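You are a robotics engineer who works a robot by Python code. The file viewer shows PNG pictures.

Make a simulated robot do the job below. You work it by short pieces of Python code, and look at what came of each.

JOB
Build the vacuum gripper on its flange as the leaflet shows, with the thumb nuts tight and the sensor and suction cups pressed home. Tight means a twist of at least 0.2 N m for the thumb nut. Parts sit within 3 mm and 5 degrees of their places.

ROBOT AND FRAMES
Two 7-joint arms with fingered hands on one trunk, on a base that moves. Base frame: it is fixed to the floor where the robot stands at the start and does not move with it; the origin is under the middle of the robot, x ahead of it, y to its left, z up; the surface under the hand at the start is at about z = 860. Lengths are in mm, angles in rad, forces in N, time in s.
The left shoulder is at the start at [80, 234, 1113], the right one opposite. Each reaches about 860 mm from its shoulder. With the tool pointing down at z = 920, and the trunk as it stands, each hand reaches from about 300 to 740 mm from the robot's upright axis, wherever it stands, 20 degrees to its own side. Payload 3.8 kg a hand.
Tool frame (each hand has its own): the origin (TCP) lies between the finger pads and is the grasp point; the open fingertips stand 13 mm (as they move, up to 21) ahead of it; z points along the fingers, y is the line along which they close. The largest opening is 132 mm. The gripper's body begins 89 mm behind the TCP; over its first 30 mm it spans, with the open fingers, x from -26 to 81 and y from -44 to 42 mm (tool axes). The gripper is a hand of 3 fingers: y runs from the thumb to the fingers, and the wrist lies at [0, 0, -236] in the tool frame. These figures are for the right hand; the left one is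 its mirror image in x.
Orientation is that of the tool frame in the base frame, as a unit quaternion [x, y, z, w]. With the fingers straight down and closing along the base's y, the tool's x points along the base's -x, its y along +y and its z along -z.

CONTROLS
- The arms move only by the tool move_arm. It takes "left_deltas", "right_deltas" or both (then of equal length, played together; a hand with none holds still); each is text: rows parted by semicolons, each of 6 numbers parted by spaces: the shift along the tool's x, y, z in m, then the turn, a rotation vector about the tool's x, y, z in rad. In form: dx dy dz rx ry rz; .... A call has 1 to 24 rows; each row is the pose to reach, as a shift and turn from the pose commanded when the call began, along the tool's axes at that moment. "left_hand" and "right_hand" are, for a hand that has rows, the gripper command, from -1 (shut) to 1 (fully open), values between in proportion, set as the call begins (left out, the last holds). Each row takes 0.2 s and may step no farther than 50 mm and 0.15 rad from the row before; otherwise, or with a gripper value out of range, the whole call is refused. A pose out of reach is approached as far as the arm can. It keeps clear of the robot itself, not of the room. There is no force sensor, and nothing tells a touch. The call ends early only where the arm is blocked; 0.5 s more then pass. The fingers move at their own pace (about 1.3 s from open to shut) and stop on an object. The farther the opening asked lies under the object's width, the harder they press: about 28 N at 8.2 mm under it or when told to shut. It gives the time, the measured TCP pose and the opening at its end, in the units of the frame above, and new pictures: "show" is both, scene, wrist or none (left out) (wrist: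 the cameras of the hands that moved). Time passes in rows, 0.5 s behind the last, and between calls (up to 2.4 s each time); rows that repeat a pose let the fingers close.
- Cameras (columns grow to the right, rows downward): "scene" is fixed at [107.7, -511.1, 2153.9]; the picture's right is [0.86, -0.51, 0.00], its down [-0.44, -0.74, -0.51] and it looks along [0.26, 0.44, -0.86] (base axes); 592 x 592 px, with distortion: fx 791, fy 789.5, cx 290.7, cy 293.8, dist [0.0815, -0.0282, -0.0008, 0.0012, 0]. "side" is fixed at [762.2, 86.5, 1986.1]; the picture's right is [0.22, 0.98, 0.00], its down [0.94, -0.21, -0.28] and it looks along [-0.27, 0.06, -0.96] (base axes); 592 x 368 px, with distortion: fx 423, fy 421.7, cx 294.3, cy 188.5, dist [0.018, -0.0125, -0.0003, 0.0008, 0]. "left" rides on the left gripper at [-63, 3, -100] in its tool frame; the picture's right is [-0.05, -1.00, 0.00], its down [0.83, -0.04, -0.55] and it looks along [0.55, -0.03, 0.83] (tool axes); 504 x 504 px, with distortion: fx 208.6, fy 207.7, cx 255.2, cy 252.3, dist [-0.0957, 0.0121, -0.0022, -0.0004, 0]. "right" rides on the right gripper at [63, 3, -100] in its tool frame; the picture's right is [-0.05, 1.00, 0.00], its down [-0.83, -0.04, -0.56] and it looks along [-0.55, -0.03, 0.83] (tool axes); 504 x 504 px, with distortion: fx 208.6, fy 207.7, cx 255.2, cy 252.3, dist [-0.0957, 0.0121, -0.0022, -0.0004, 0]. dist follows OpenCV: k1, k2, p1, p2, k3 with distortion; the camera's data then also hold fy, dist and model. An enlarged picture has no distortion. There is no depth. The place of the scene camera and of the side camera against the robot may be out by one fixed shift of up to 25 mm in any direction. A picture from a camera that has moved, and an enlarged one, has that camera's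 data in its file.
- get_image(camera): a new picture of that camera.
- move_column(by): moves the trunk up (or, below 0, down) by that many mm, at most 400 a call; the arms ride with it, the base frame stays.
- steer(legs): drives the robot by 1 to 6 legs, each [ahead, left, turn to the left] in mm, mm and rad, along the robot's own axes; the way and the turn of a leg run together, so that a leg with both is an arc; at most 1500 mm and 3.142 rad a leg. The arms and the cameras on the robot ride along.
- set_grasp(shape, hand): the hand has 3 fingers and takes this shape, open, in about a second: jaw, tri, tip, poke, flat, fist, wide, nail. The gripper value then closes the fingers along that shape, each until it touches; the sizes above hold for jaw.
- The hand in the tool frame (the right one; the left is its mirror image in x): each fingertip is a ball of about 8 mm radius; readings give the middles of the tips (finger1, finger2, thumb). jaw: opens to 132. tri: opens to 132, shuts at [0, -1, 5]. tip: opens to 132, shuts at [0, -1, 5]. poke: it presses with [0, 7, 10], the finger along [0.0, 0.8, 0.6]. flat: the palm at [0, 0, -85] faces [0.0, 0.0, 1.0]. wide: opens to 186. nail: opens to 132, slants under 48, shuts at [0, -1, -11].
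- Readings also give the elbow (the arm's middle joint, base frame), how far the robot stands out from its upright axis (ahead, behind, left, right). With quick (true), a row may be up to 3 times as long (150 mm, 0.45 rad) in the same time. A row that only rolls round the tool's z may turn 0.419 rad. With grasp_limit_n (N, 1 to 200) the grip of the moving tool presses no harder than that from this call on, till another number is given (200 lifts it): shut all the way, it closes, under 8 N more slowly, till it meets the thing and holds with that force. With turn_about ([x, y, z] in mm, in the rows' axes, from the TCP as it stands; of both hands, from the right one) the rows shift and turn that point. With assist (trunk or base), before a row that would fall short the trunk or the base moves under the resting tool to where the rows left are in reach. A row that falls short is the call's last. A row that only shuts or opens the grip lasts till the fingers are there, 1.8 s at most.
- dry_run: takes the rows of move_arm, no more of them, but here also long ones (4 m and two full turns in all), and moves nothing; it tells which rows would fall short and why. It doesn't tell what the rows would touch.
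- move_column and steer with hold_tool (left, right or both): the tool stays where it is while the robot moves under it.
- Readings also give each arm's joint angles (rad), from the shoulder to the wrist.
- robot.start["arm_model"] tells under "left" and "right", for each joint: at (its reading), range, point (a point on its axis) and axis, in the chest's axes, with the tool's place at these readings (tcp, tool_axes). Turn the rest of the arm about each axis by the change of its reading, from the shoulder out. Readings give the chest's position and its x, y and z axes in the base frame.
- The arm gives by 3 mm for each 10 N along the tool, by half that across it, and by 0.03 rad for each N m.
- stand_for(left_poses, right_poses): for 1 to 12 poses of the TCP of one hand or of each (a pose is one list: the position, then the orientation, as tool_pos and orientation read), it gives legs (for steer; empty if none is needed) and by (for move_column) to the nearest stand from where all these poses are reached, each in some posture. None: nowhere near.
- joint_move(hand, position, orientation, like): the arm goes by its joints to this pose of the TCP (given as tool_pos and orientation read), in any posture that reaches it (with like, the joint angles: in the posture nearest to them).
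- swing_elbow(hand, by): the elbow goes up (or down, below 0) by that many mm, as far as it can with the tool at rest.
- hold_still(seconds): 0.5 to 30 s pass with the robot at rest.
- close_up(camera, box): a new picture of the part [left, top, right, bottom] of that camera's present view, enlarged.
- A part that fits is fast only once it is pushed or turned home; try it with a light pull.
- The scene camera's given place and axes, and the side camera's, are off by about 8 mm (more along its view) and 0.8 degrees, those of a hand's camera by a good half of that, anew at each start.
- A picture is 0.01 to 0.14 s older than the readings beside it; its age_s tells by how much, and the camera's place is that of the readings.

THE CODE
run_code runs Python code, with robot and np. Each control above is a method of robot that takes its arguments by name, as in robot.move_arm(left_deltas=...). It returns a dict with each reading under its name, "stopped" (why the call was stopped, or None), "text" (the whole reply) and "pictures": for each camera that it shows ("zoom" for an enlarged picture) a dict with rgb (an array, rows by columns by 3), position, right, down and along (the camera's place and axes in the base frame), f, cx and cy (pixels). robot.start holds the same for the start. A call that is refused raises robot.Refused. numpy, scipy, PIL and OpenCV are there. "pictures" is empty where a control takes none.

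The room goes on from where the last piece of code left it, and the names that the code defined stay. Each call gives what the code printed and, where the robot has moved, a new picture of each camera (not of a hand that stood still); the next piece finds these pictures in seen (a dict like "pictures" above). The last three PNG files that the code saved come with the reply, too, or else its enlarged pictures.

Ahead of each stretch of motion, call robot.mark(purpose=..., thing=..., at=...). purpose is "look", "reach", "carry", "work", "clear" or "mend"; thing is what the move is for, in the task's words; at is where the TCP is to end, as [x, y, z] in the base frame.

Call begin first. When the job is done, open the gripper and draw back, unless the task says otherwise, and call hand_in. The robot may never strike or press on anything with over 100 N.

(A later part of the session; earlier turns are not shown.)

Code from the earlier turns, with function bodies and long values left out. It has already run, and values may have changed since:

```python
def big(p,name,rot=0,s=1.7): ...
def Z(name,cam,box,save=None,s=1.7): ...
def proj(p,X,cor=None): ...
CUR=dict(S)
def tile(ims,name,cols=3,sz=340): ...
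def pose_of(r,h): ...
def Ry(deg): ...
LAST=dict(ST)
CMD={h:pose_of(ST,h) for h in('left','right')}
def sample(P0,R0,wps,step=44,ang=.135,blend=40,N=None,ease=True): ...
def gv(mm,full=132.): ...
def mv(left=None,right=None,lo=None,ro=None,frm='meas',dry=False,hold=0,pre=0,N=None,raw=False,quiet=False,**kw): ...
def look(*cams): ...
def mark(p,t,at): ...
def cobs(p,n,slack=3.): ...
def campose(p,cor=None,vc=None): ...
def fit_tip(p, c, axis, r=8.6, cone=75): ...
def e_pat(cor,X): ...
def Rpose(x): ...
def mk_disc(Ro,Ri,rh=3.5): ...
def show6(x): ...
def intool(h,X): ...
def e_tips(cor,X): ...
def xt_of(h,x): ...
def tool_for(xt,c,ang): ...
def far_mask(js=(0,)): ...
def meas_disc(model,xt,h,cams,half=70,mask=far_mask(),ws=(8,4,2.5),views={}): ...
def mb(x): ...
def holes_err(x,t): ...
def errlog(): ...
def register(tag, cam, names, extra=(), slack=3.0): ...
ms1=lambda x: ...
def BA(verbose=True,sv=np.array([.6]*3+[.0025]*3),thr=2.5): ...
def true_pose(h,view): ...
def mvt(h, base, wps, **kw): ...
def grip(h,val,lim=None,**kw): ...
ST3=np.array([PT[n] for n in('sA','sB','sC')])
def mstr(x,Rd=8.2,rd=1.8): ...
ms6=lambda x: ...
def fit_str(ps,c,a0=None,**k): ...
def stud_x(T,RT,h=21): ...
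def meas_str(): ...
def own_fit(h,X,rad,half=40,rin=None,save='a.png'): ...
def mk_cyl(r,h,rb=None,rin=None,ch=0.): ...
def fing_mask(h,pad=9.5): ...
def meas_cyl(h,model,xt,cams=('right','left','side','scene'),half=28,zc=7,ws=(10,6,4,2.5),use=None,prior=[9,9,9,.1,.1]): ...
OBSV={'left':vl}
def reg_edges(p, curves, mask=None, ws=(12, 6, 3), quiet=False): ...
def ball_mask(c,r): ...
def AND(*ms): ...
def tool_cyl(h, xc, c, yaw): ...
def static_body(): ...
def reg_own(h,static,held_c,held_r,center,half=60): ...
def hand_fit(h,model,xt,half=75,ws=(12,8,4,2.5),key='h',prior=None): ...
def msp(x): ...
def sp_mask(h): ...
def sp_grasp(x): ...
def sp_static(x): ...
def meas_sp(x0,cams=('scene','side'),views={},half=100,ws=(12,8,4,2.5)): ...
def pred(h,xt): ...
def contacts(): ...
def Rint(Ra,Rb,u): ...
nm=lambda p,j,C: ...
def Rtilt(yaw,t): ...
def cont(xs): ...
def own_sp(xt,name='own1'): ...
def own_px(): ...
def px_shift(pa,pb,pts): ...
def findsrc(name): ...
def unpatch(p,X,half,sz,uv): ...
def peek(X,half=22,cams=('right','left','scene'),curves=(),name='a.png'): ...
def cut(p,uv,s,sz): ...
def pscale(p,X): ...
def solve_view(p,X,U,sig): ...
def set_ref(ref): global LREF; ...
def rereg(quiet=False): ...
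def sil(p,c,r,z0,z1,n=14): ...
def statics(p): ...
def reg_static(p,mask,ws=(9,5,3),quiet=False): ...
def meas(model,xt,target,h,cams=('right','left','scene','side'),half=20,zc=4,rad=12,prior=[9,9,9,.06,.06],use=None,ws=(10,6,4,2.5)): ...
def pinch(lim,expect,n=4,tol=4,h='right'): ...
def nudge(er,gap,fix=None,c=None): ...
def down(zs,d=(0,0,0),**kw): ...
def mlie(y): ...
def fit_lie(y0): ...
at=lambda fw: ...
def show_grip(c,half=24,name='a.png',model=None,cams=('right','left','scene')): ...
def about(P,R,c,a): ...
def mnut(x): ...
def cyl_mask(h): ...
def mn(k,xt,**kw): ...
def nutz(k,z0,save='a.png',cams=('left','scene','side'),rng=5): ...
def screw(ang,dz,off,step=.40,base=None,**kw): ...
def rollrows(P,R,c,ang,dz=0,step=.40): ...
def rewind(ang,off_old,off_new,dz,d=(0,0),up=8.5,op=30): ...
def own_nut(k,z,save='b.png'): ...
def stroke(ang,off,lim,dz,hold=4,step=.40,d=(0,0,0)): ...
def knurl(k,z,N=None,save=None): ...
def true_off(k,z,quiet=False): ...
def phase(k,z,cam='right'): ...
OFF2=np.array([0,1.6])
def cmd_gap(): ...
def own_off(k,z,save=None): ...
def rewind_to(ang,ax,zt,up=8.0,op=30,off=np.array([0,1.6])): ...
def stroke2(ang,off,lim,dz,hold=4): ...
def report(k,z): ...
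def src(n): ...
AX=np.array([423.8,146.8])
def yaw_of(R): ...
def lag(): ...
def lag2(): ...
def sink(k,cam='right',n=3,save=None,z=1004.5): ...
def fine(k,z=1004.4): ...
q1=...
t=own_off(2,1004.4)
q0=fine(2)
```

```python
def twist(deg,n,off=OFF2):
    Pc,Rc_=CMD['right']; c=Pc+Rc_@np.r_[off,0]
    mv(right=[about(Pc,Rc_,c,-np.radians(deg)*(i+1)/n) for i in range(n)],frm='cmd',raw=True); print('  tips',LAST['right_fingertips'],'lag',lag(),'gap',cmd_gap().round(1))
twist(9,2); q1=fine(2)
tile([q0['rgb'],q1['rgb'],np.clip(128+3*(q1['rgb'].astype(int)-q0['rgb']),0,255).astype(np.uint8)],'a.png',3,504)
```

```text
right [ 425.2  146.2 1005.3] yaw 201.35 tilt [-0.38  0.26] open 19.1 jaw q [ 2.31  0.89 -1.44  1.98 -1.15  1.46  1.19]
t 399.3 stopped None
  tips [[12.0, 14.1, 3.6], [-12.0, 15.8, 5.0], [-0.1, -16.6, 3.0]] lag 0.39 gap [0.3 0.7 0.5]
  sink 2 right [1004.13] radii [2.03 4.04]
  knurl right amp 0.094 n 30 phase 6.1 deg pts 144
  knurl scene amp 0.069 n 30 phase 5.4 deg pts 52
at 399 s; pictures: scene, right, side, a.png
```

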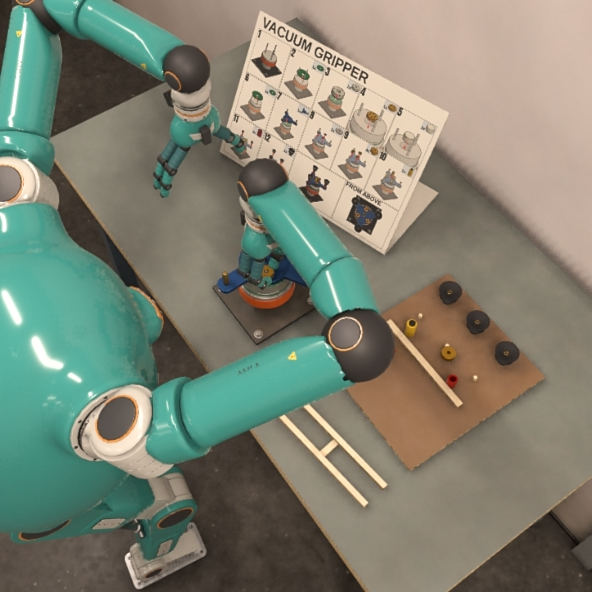

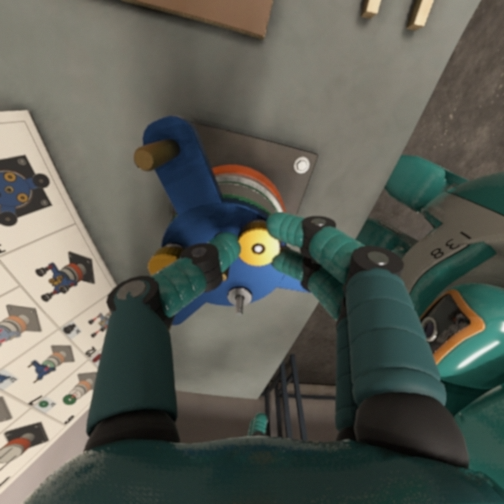

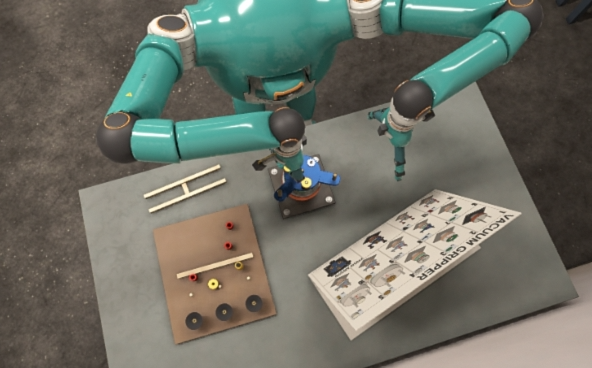

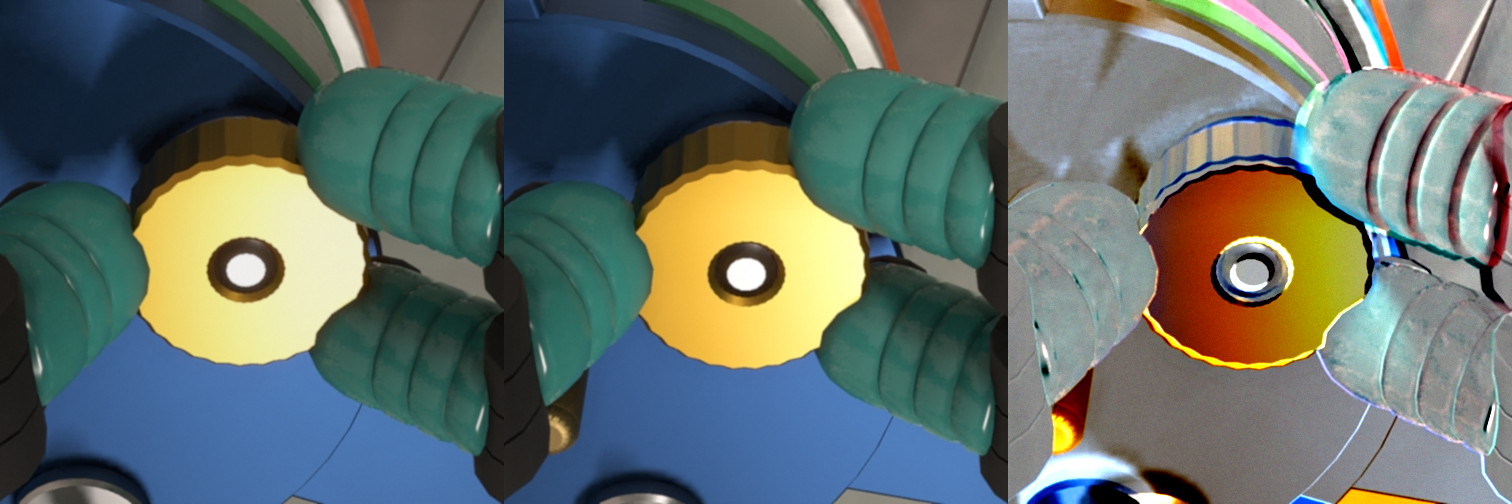

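```python
twist(17,1); q1=fine(2); big(q1,'a.png',0,1)
```

```text
right [ 425.6  143.9 1004.5] yaw 184.30 tilt [-0.08  0.08] open 18.7 jaw q [ 2.33  0.89 -1.48  1.98 -1.14  1.44  1.48]
t 400.1 stopped None
  tips [[12.1, 12.0, 4.1], [-12.6, 17.9, 4.8], [-0.1, -15.5, 2.7]] lag 0.33 gap [-0.1  2.6  1.4]
  sink 2 right [1004.14] radii [2.03 4.06]
  knurl right amp 0.100 n 30 phase 5.8 deg pts 150
  knurl scene amp 0.064 n 30 phase 5.4 deg pts 136
at 400 s; pictures: scene, right, side, a.png
```

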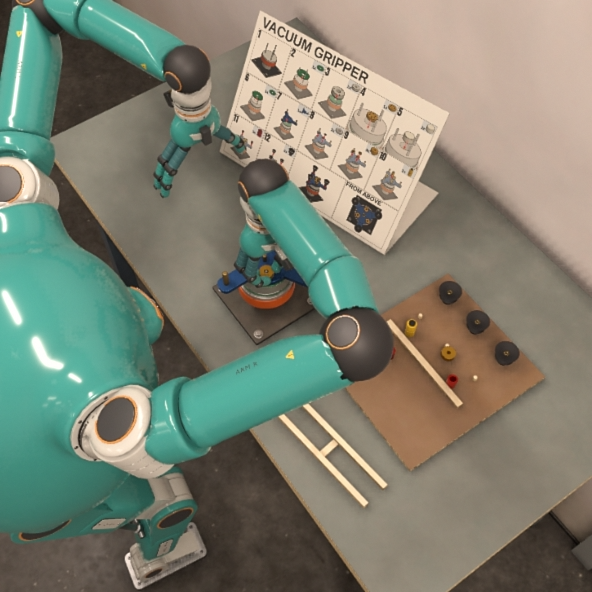

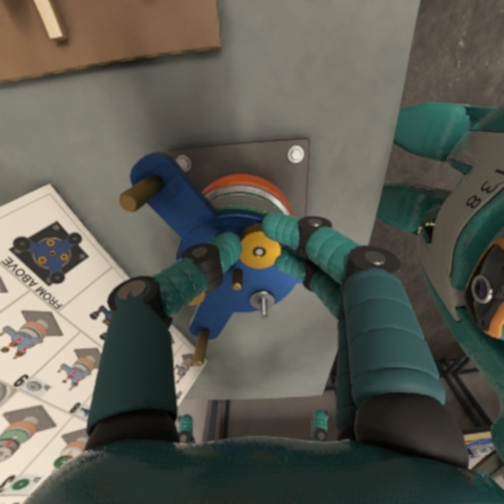

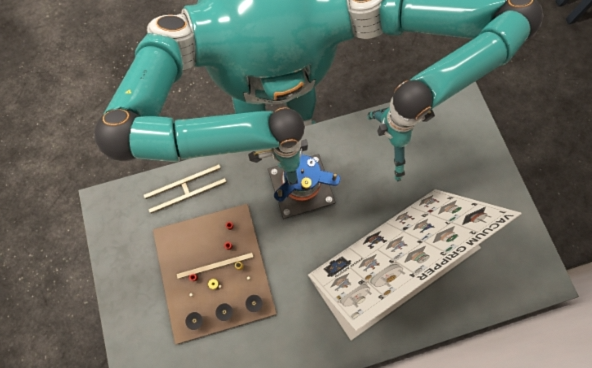

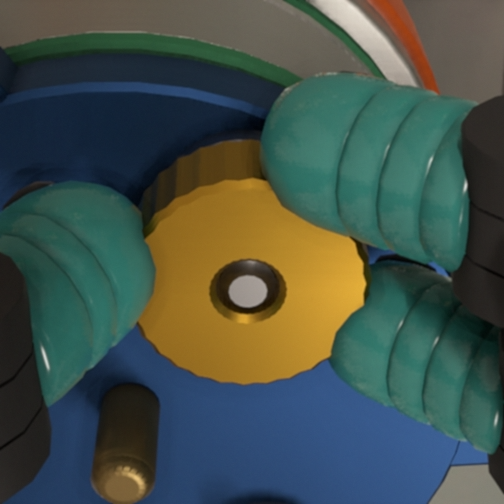

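```python
Pc,Rc_=CMD['right']; RA=Ry(255); AXA=ST3[0][:2]+[-.5,.7]; PA=np.r_[AXA,1005.0]-RA@np.r_[OFF2,0]
mark('reach','thumb nut',PA)
p_=[(Pc,Rc_),(Pc,Rc_),(Pc+[0,0,6],Rc_)]+sample(Pc+[0,0,6],Rc_,[(Pc+[0,0,21],Ry(192)),(PA+[0,0,21],Ry(247)),(PA+[0,0,5],RA)],step=20,blend=8)+[(PA,RA)]
print(len(p_)); print(np.array([p[0] for p in p_]).round(0))
mv(right=p_,frm='cmd',raw=True,ro=gv(30))
t=own_off(0,1004.4); true_off(0,1004.4); q0=fine(0); big(q0,'a.png',0,1)
```

```text
15
[[ 425.  147. 1005.]
 [ 425.  147. 1005.]
 [ 425.  147. 1011.]
 [ 425.  147. 1019.]
 [ 429.  150. 1025.]
 [ 434.  154. 1026.]
 [ 440.  158. 1026.]
 [ 447.  163. 1026.]
 [ 453.  168. 1026.]
 [ 459.  173. 1026.]
 [ 465.  177. 1026.]
 [ 469.  180. 1025.]
 [ 472.  183. 1016.]
 [ 472.  183. 1010.]
 [ 472.  183. 1005.]]
right [ 472.5  182.6 1006.4] yaw 255.05 tilt [-0.04 -0.34] open 28.8 jaw q [ 2.19  0.73 -1.35  1.73 -1.25  1.58  0.17]
t 404.3 stopped None
  nut in tool [1.51 1.01 2.01]
  nut in tool (true) [0.83 1.08 3.03] hand corr [-1.1 -0.9  1. ]
  sink 0 right [1004.22] radii [2.01 3.99]
  knurl right amp 0.094 n 30 phase 6.0 deg pts 238
  knurl scene amp 0.048 n 30 phase 4.5 deg pts 79
at 404 s; pictures: scene, right, side, a.png
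```

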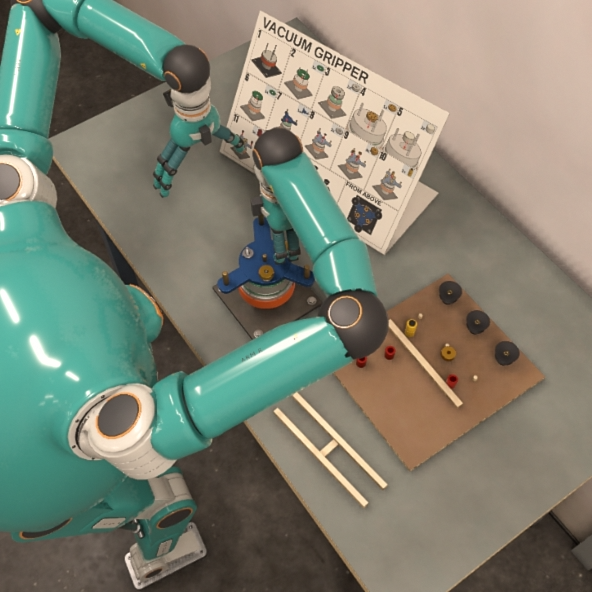

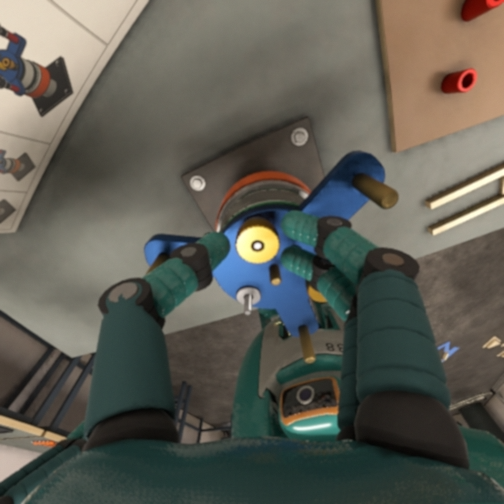

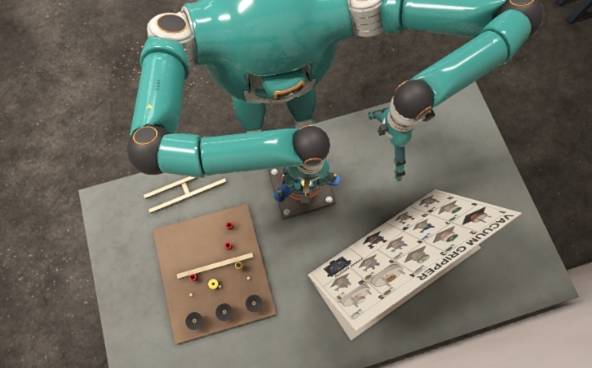

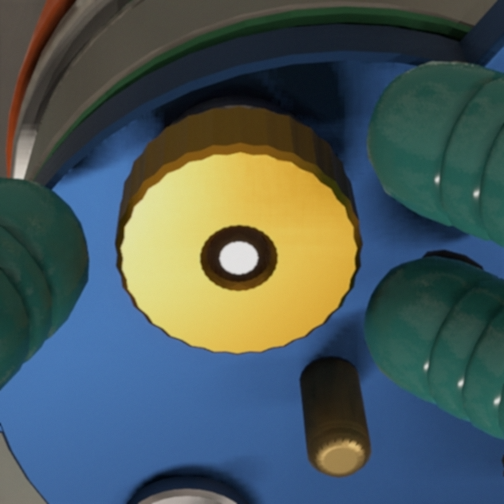

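```python
mark('work','thumb nut',PA)
CMD['right']=(CMD['right'][0],CMD['right'][1])
Pc,Rc_=CMD['right']; P1=Pc+[0,0,-.8]
mv(right=[(P1,Rc_)]*6,frm='cmd',raw=True,ro=-1,grasp_limit_n=200); print(LAST['right_fingertips'],lag())
twist(17,1); q1=fine(0); big(q1,'a.png',0,1)
```

```text
right [ 471.5  183.9 1005.2] yaw 255.05 tilt [-0.04 -0.34] open 17.9 jaw q [ 2.19  0.73 -1.35  1.73 -1.25  1.58  0.18]
t 406.5 stopped None
[[11.6, 16.3, 4.9], [-12.0, 15.7, 5.3], [0.6, -15.9, 3.3]] 0.05
right [ 473.9  181.6 1005. ] yaw 238.42 tilt [ 0.02 -0.36] open 17.7 jaw q [ 2.21  0.73 -1.37  1.73 -1.24  1.56  0.46]
t 407.1 stopped None
  tips [[11.8, 15.0, 3.8], [-12.0, 15.7, 5.3], [0.6, -15.9, 3.3]] lag 0.42 gap [-1.4  0.7  0.1]
  sink 0 right [1004.21] radii [2.   3.97]
  knurl right amp 0.096 n 30 phase 0.8 deg pts 149
  knurl scene amp 0.030 n 30 phase 10.5 deg pts 26
at 407 s; pictures: scene, right, side, a.png
```

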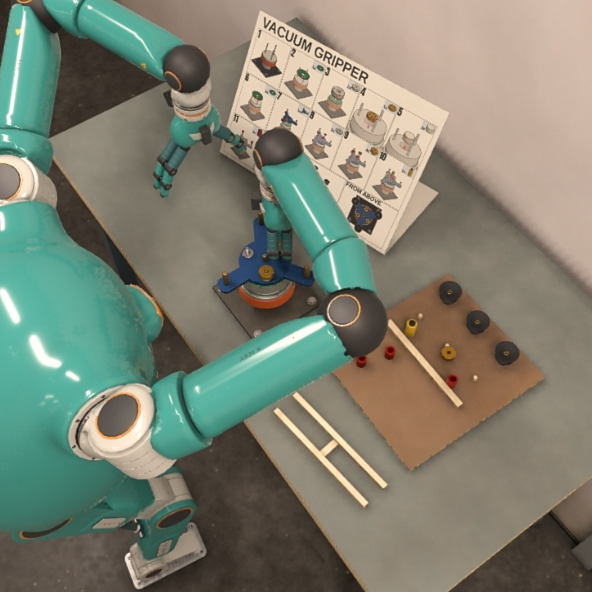

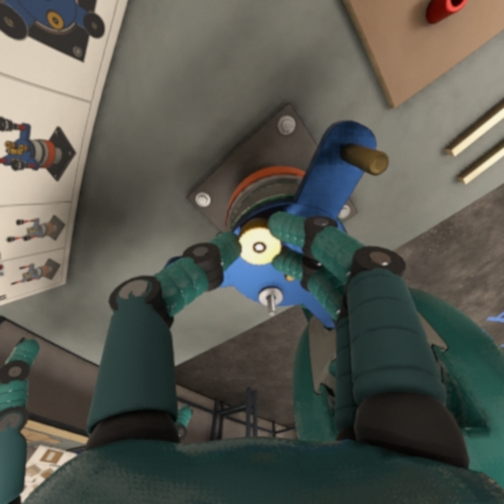

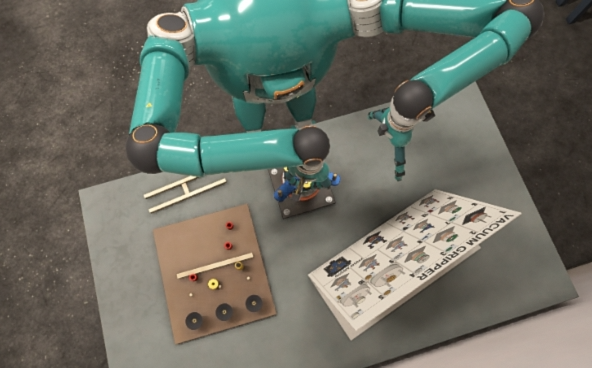

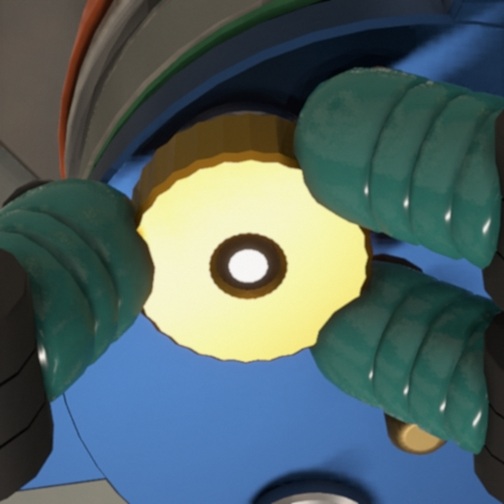

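```python
twist(32,2); q1=fine(0); sink(0,'left',1); big(q1,'a.png',0,1)
```

```text
right [ 475.1  180.8 1005.2] yaw 206.50 tilt [-0.12 -0.19] open 17.7 jaw q [ 2.24  0.74 -1.42  1.73 -1.21  1.52  1.  ]
t 408.0 stopped None
  tips [[11.8, 15.0, 3.8], [-12.0, 15.7, 5.3], [0.6, -15.9, 3.3]] lag 0.5 gap [-2.4  1.2 -0.1]
  sink 0 right [1004.17] radii [2.01 4.  ]
  knurl right amp 0.092 n 30 phase 7.6 deg pts 129
  knurl scene amp 0.098 n 30 phase 6.1 deg pts 43
  sink 0 left [1004.22] radii [2.01 4.05]
at 408 s; pictures: scene, right, side, a.png
```

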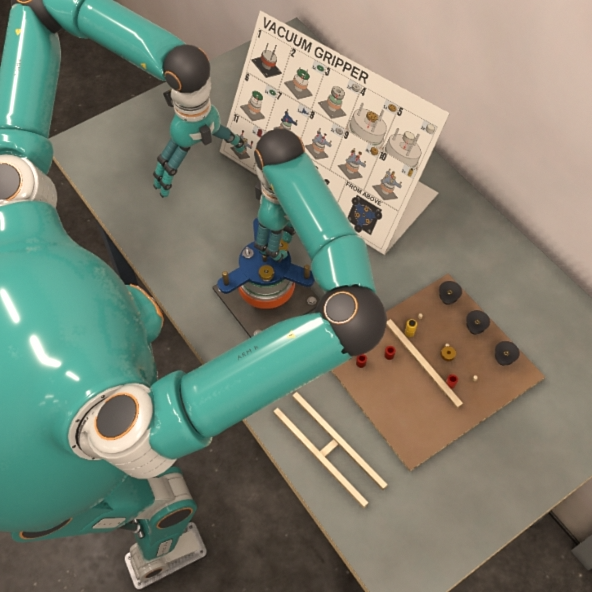

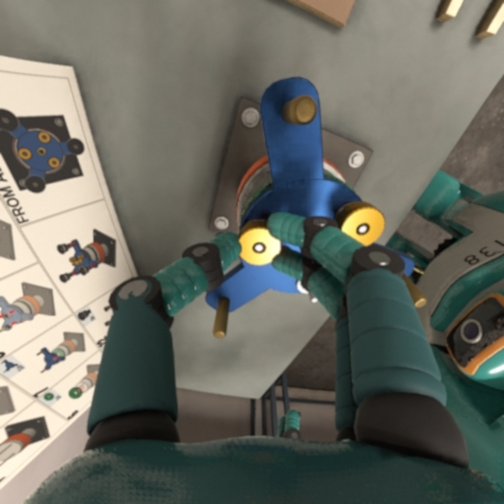

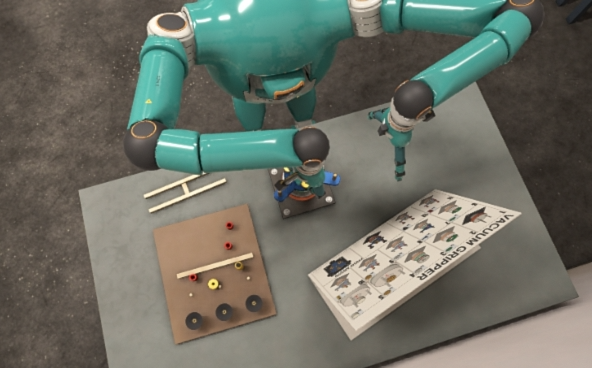

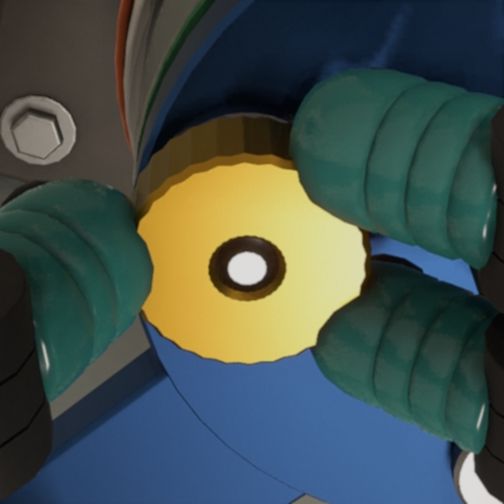

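```python
q0=q1
twist(29,2); q1=fine(0); sink(0,'left',1); big(q1,'a.png',0,1)
```

```text
right [ 473.2  180.  1005.5] yaw 177.41 tilt [-0.41 -0.07] open 17.6 jaw q [ 2.27  0.75 -1.48  1.73 -1.18  1.48  1.48]
t 408.8 stopped None
  tips [[11.8, 15.0, 3.8], [-12.0, 15.7, 5.3], [0.6, -15.9, 3.3]] lag 0.41 gap [ 0.1  1.2 -0.4]
  sink 0 right [1004.11] radii [2.01 4.04]
  knurl right amp 0.072 n 30 phase 3.4 deg pts 137
  knurl scene amp 0.063 n 30 phase 5.0 deg pts 123
  sink 0 left [1004.16] radii [2.02 4.04]
at 409 s; pictures: scene, right, side, a.png
```

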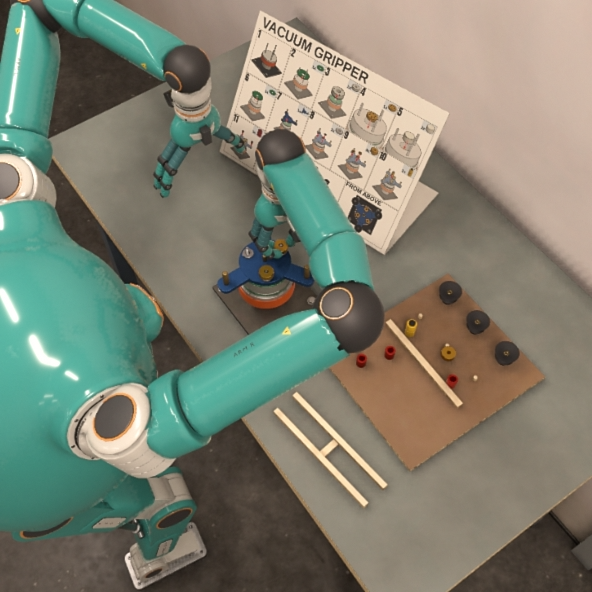

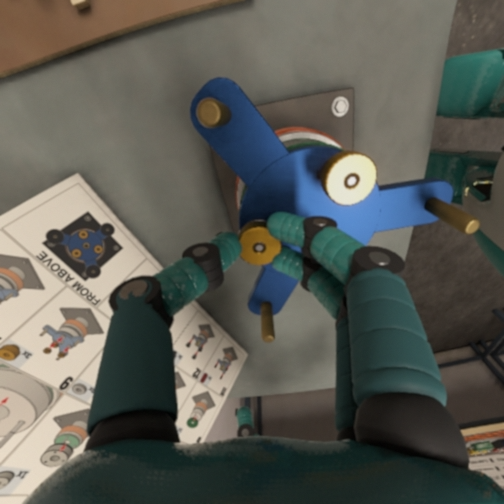

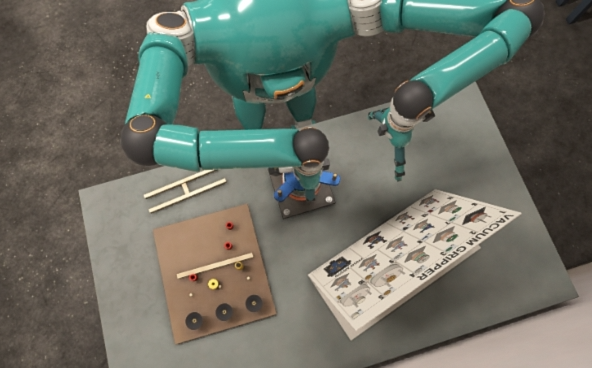

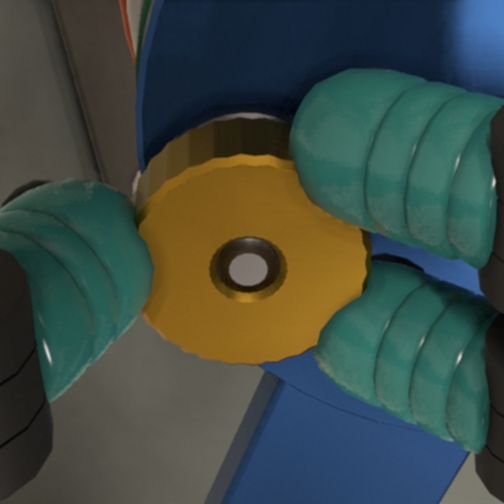

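```python
twist(29,2); q1=fine(0); sink(0,'left',1); big(q1,'a.png',0,1)
```

```text
right [ 470.6  176.3 1004.9] yaw 148.31 tilt [ 0.01 -0.26] open 17.1 jaw q [ 2.37  0.77 -1.57  1.74 -1.12  1.42  1.97]
t 409.7 stopped None
  tips [[11.9, 10.4, 3.1], [-11.3, 17.5, 4.4], [0.6, -15.9, 3.3]] lag 0.31 gap [2.7 4.3 0. ]
  sink 0 right [1004.12] radii [2.02 4.03]
  knurl right amp 0.081 n 30 phase 5.1 deg pts 129
  knurl scene amp 0.107 n 30 phase 6.0 deg pts 61
  sink 0 left [1004.62] radii [1.97 3.05]
at 410 s; pictures: scene, right, side, a.png
```

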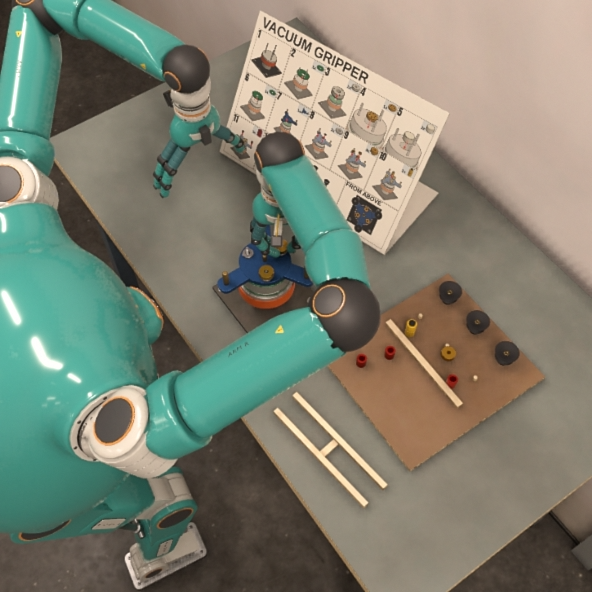

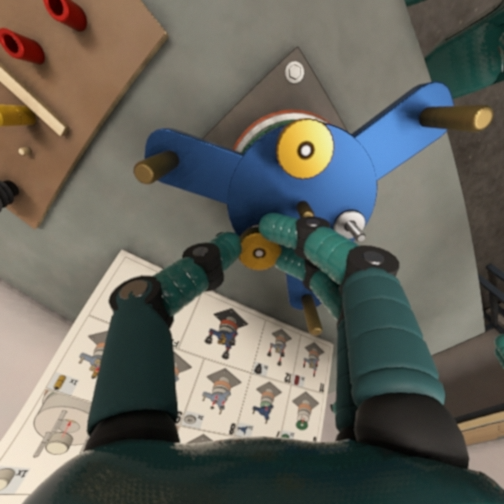

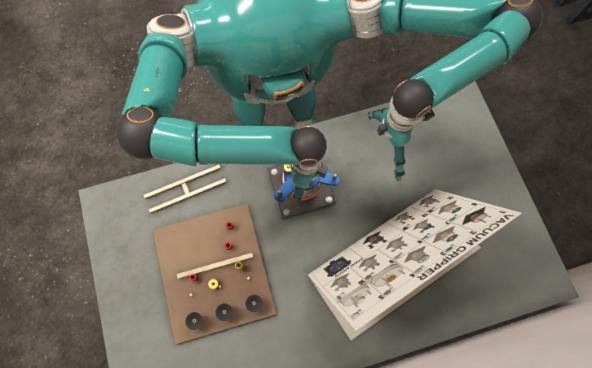

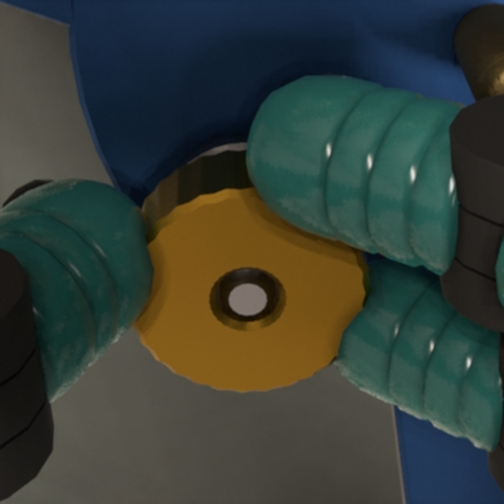

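```python
N3=np.array([652.5,-96.5,885.9]); R3=Ry(295); H3=N3+[0,0,19]-R3@[0,2,0]
Pc,Rc_=CMD['right']
mark('reach','thumb nut',H3)
p_=[(Pc,Rc_),(Pc+[0,0,2],Rc_),(Pc+[0,0,12],Rc_)]
p_+=sample(Pc+[0,0,12],Rc_,[(np.r_[Pc[:2],1050],Ry(155)),(np.array([535,70,1050.]),Ry(205)),(H3+[-10,14,60],Ry(282)),(H3+[0,0,8],R3)],step=40,ang=.145,blend=25,ease=False)+[(H3,R3)]
print(len(p_)); print(np.array([np.r_[p[0],yaw_of(p[1])] for p in p_]).round(0))
mv(right=p_,frm='cmd',raw=True,dry=True)
```

```text
22
[[ 473.  180. 1004.  148.]
 [ 473.  180. 1006.  148.]
 [ 473.  180. 1016.  148.]
 [ 478.  171. 1048.  156.]
 [ 484.  160. 1050.  164.]
 [ 494.  142. 1050.  172.]
 [ 505.  124. 1050.  181.]
 [ 515.  106. 1050.  189.]
 [ 525.   88. 1050.  197.]
 [ 537.   68. 1047.  205.]
 [ 547.   53. 1041.  213.]
 [ 558.   37. 1032.  222.]
 [ 569.   21. 1023.  230.]
 [ 581.    5. 1013.  238.]
 [ 592.  -11. 1004.  246.]
 [ 604.  -27.  995.  255.]
 [ 615.  -43.  986.  263.]
 [ 626.  -59.  977.  271.]
 [ 635.  -71.  969.  279.]
 [ 645.  -86.  946.  287.]
 [ 652.  -95.  913.  295.]
 [ 652.  -95.  905.  295.]]
22 rows: every row is in reach
right fingertips at the last pose, as now bent (base frame): [[667.0, -98.0, 902.0], [649.0, -116.0, 900.0], [645.0, -80.0, 902.0]]
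at 410 s; pictures: scene, side
```

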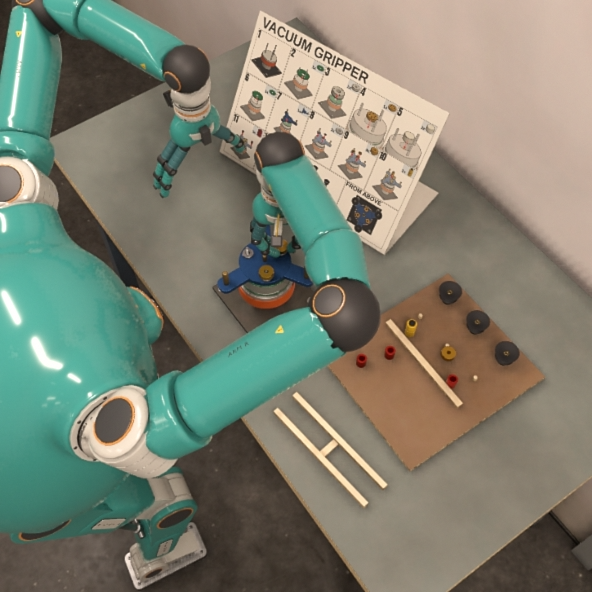

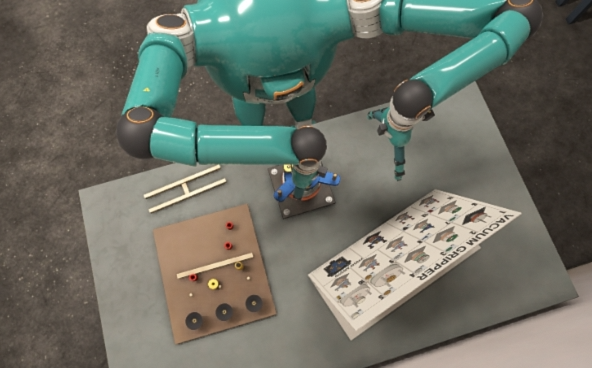

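```python
p_=[p_[0]]+p_[:-2]+[(H3+[-2,3,20],Ry(293))]+p_[-2:]
mv(right=p_,frm='cmd',raw=True,ro=gv(27))
OBSV['right']=None
x=own_fit('right',N3-[0,0,.3],12.3,half=50,save='a.png')
for k in(0,2): sink(k,'left',1); sink(k,'scene',1); phase(k,1004.4,'scene')
```

```text
right [650.5 -93.3 906.2] yaw 295.18 tilt [-0.27  0.17] open 27.1 jaw q [ 1.87  1.07 -1.4   1.25 -1.42  1.52 -1.42]
t 415.7 stopped None
seen [654.69 -96.69 885.6   12.43] in tool [ 2.41  4.95 20.57]
  sink 0 left [1004.11] radii [1.97 4.02]
  sink 0 scene [1003.1] radii [2.  3.5]
  knurl scene amp 0.075 n 30 phase 5.6 deg pts 192
  sink 2 left [1004.15] radii [1.97 3.99]
  sink 2 scene [1004.13] radii [2.   4.01]
  knurl scene amp 0.072 n 30 phase 6.0 deg pts 171
at 416 s; pictures: scene, right, side, a.png
```

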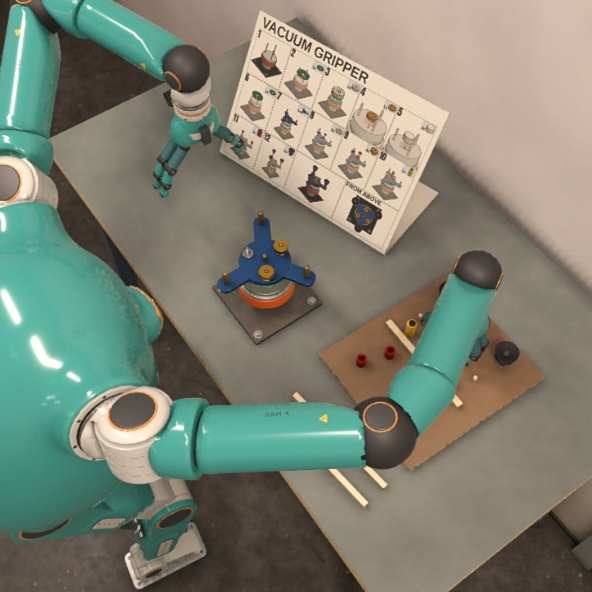

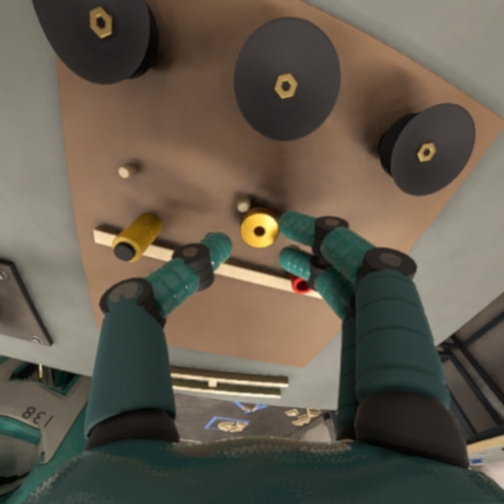

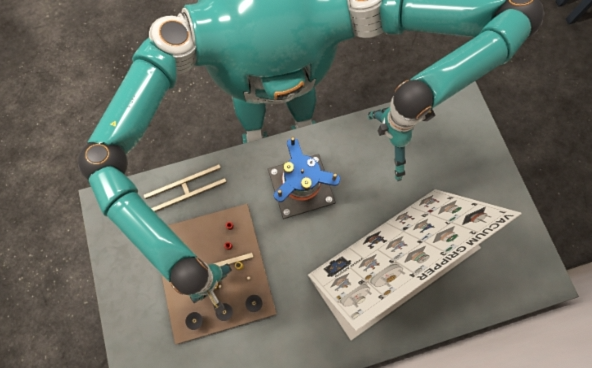

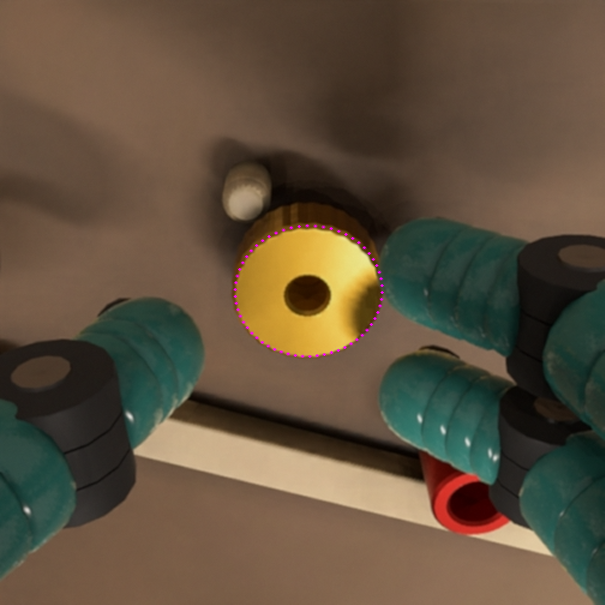

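```python
P_,R_=pose_of(LAST,'right'); G_=P_+R_@np.array([2.3,2.9,0])+[0,0,-18.6]
mark('reach','thumb nut',G_)
mv(right=[(np.r_[G_[:2],G_[2]+13],R3),(np.r_[G_[:2],G_[2]+5],R3),(G_,R3)],raw=True,ro=gv(33))
x=own_fit('right',np.r_[x[:2],885.6],12.3,half=45,save='a.png')
```

```text
right [655.8 -96.5 886.9] yaw 295.07 tilt [ 0.05 -0.22] open 33.4 jaw q [ 1.84  1.06 -1.41  1.23 -1.44  1.48 -1.43]
t 416.8 stopped None
seen [653.73 -95.62 885.6   12.2 ] in tool [-1.5  -1.68  1.29]
at 417 s; pictures: scene, right, side, a.png
```

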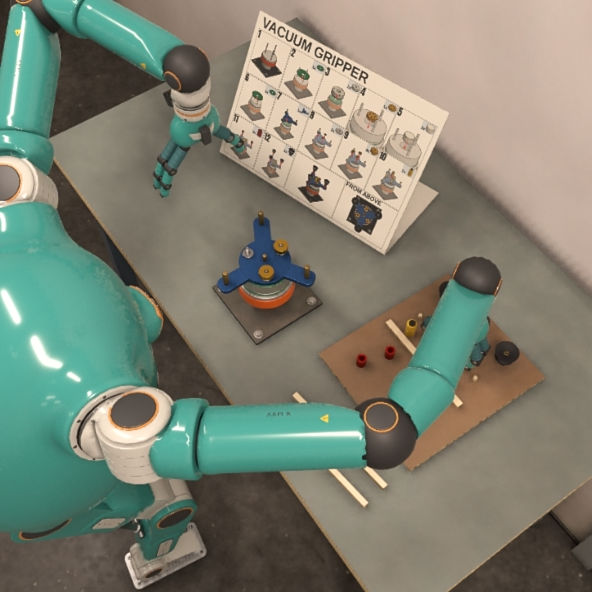

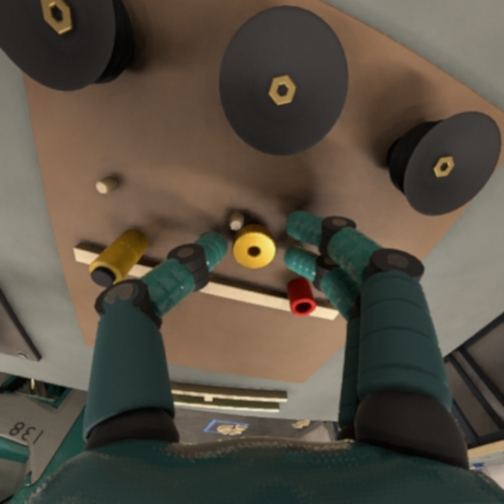

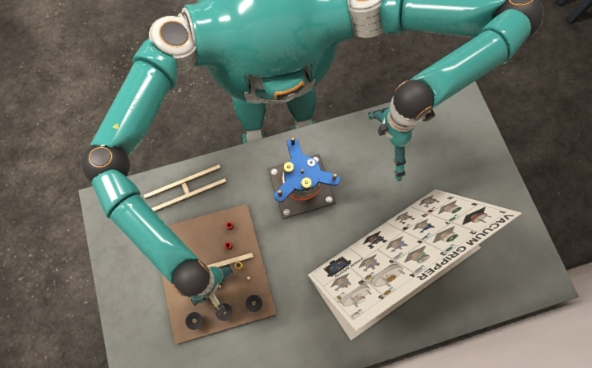

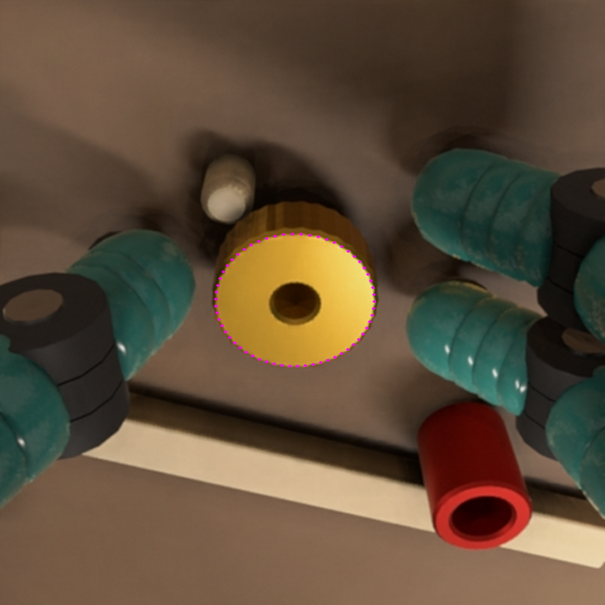

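```python
Pc,Rc_=CMD['right']; CMD['right']=(Pc,Rc_); P1=Pc+Rc_@np.array([-1.5,-2.3,.8])
mv(right=[(P1,Rc_)]*5,frm='cmd',raw=True,ro=-1,grasp_limit_n=10); print(LAST['right_fingertips'])
look('right'); pa=dict(CUR['right']); x=own_fit('right',np.r_[x[:2],885.6],12.3,half=40,save='a.png')
XN=(intool('right',np.r_[x[:2],885.9]),np.array([0,0,-1.])); print(XN)
```

```text
right [655.2 -93.9 885.1] yaw 295.07 tilt [ 0.14 -0.09] open 19.4 jaw q [ 1.84  1.06 -1.4   1.25 -1.44  1.48 -1.42]
t 418.2 stopped None
[[12.2, 13.8, 5.0], [-11.4, 16.9, 5.4], [0.0, -18.9, 3.7]]
seen [652.56 -96.61 885.6   12.43] in tool [-3.54  1.33 -0.5 ]
(array([-3.54196461,  1.33562225, -0.80219385]), array([ 0.,  0., -1.]))
at 418 s; pictures: scene, right, side, a.png
```

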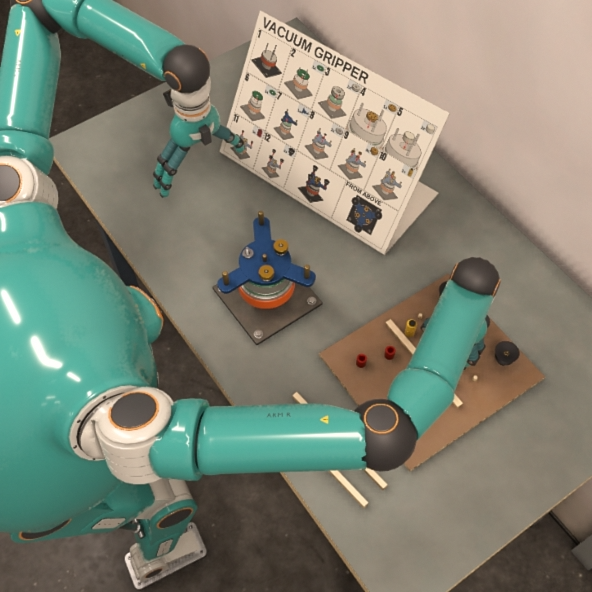

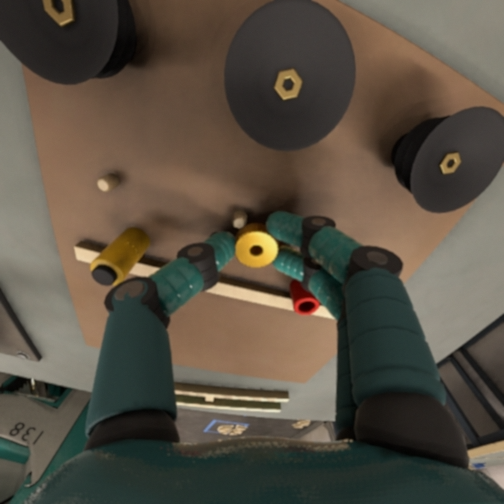

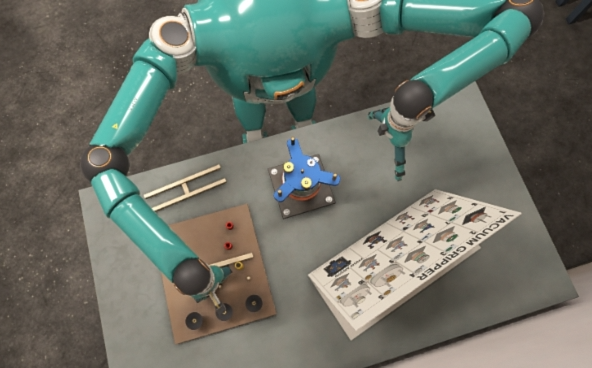

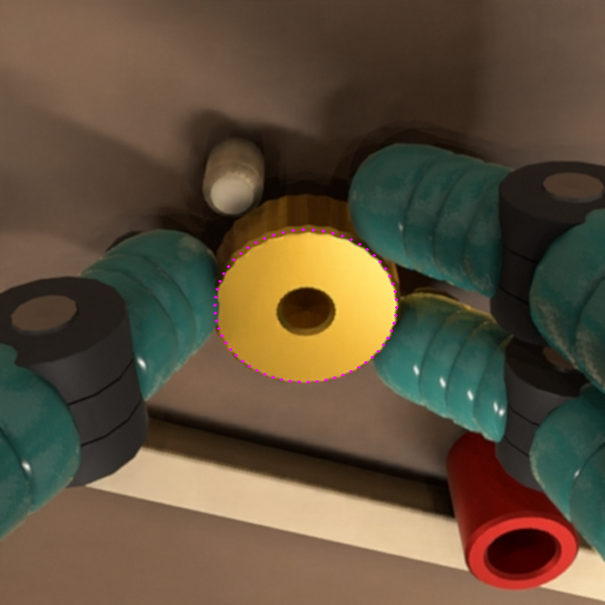

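```python
Pc,Rc_=CMD['right']; P1=Pc+Rc_@np.array([-2.2,0,-.6])
mark('mend','thumb nut',P1)
mv(right=[(Pc,Rc_),(P1,Rc_)],frm='cmd',raw=True,ro=gv(26))
x=own_fit('right',np.r_[x[:2],885.6],12.3,half=40,save='a.png'); print(proj(CUR['right'],x[:3]))
```

```text
right [652.1 -95.6 886.3] yaw 295.07 tilt [ 0.14 -0.09] open 24.9 jaw q [ 1.84  1.07 -1.4   1.26 -1.44  1.48 -1.42]
t 420.4 stopped None
seen [653.93 -96.37 885.6   12.28] in tool [1.33 1.47 0.71]
[[256.22910728 247.3758312 ]]
at 420 s; pictures: scene, right, side, a.png
```

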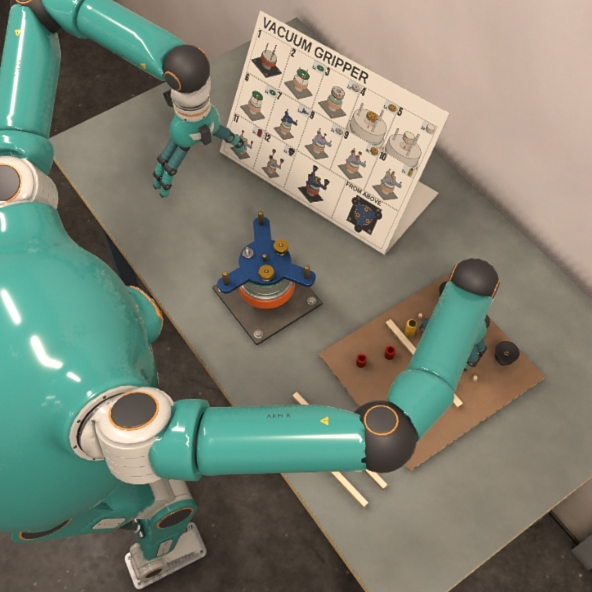

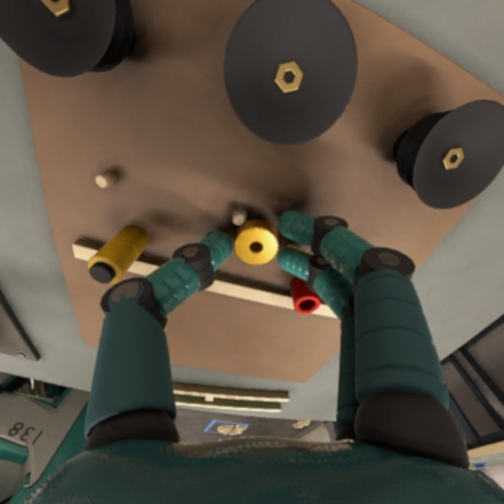

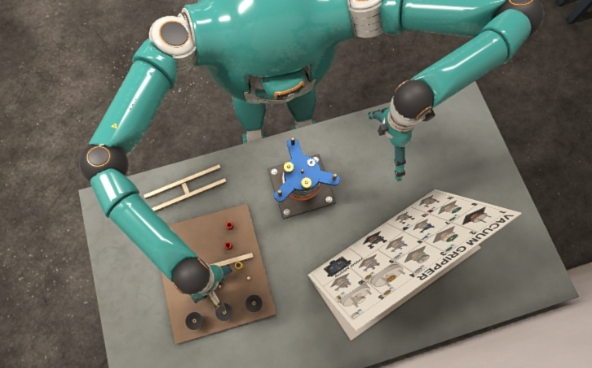

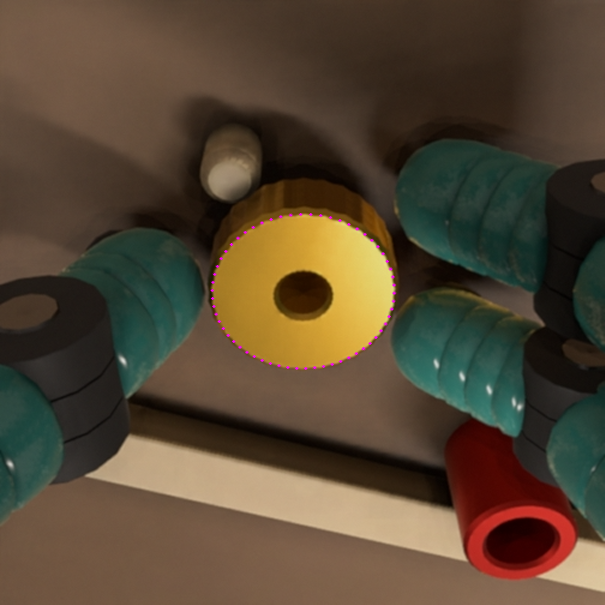

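```python
mark('reach','thumb nut',CMD['right'][0])
ok=pinch(10,18.5,3)
look('right'); pa=dict(CUR['right']); x=own_fit('right',np.r_[x[:2],885.6],12.3,half=40,save='a.png')
XN=(intool('right',np.r_[x[:2],885.9]),np.array([0,0,-1.])); print(XN)
```

```text
right [652.  -95.6 886.1] yaw 295.07 tilt [ 0.14 -0.09] open 18.0 jaw q [ 1.83  1.07 -1.4   1.26 -1.44  1.48 -1.42]
t 421.8 stopped None
  tips [[11.9, 15.7, 4.3], [-12.3, 16.1, 4.5], [-0.4, -17.9, 4.1]]
seen [654.06 -97.6  885.6   12.36] in tool [1.02 2.69 0.51]
(array([1.02192563, 2.68591783, 0.20796337]), array([ 0.,  0., -1.]))
at 422 s; pictures: scene, right, side, a.png
```

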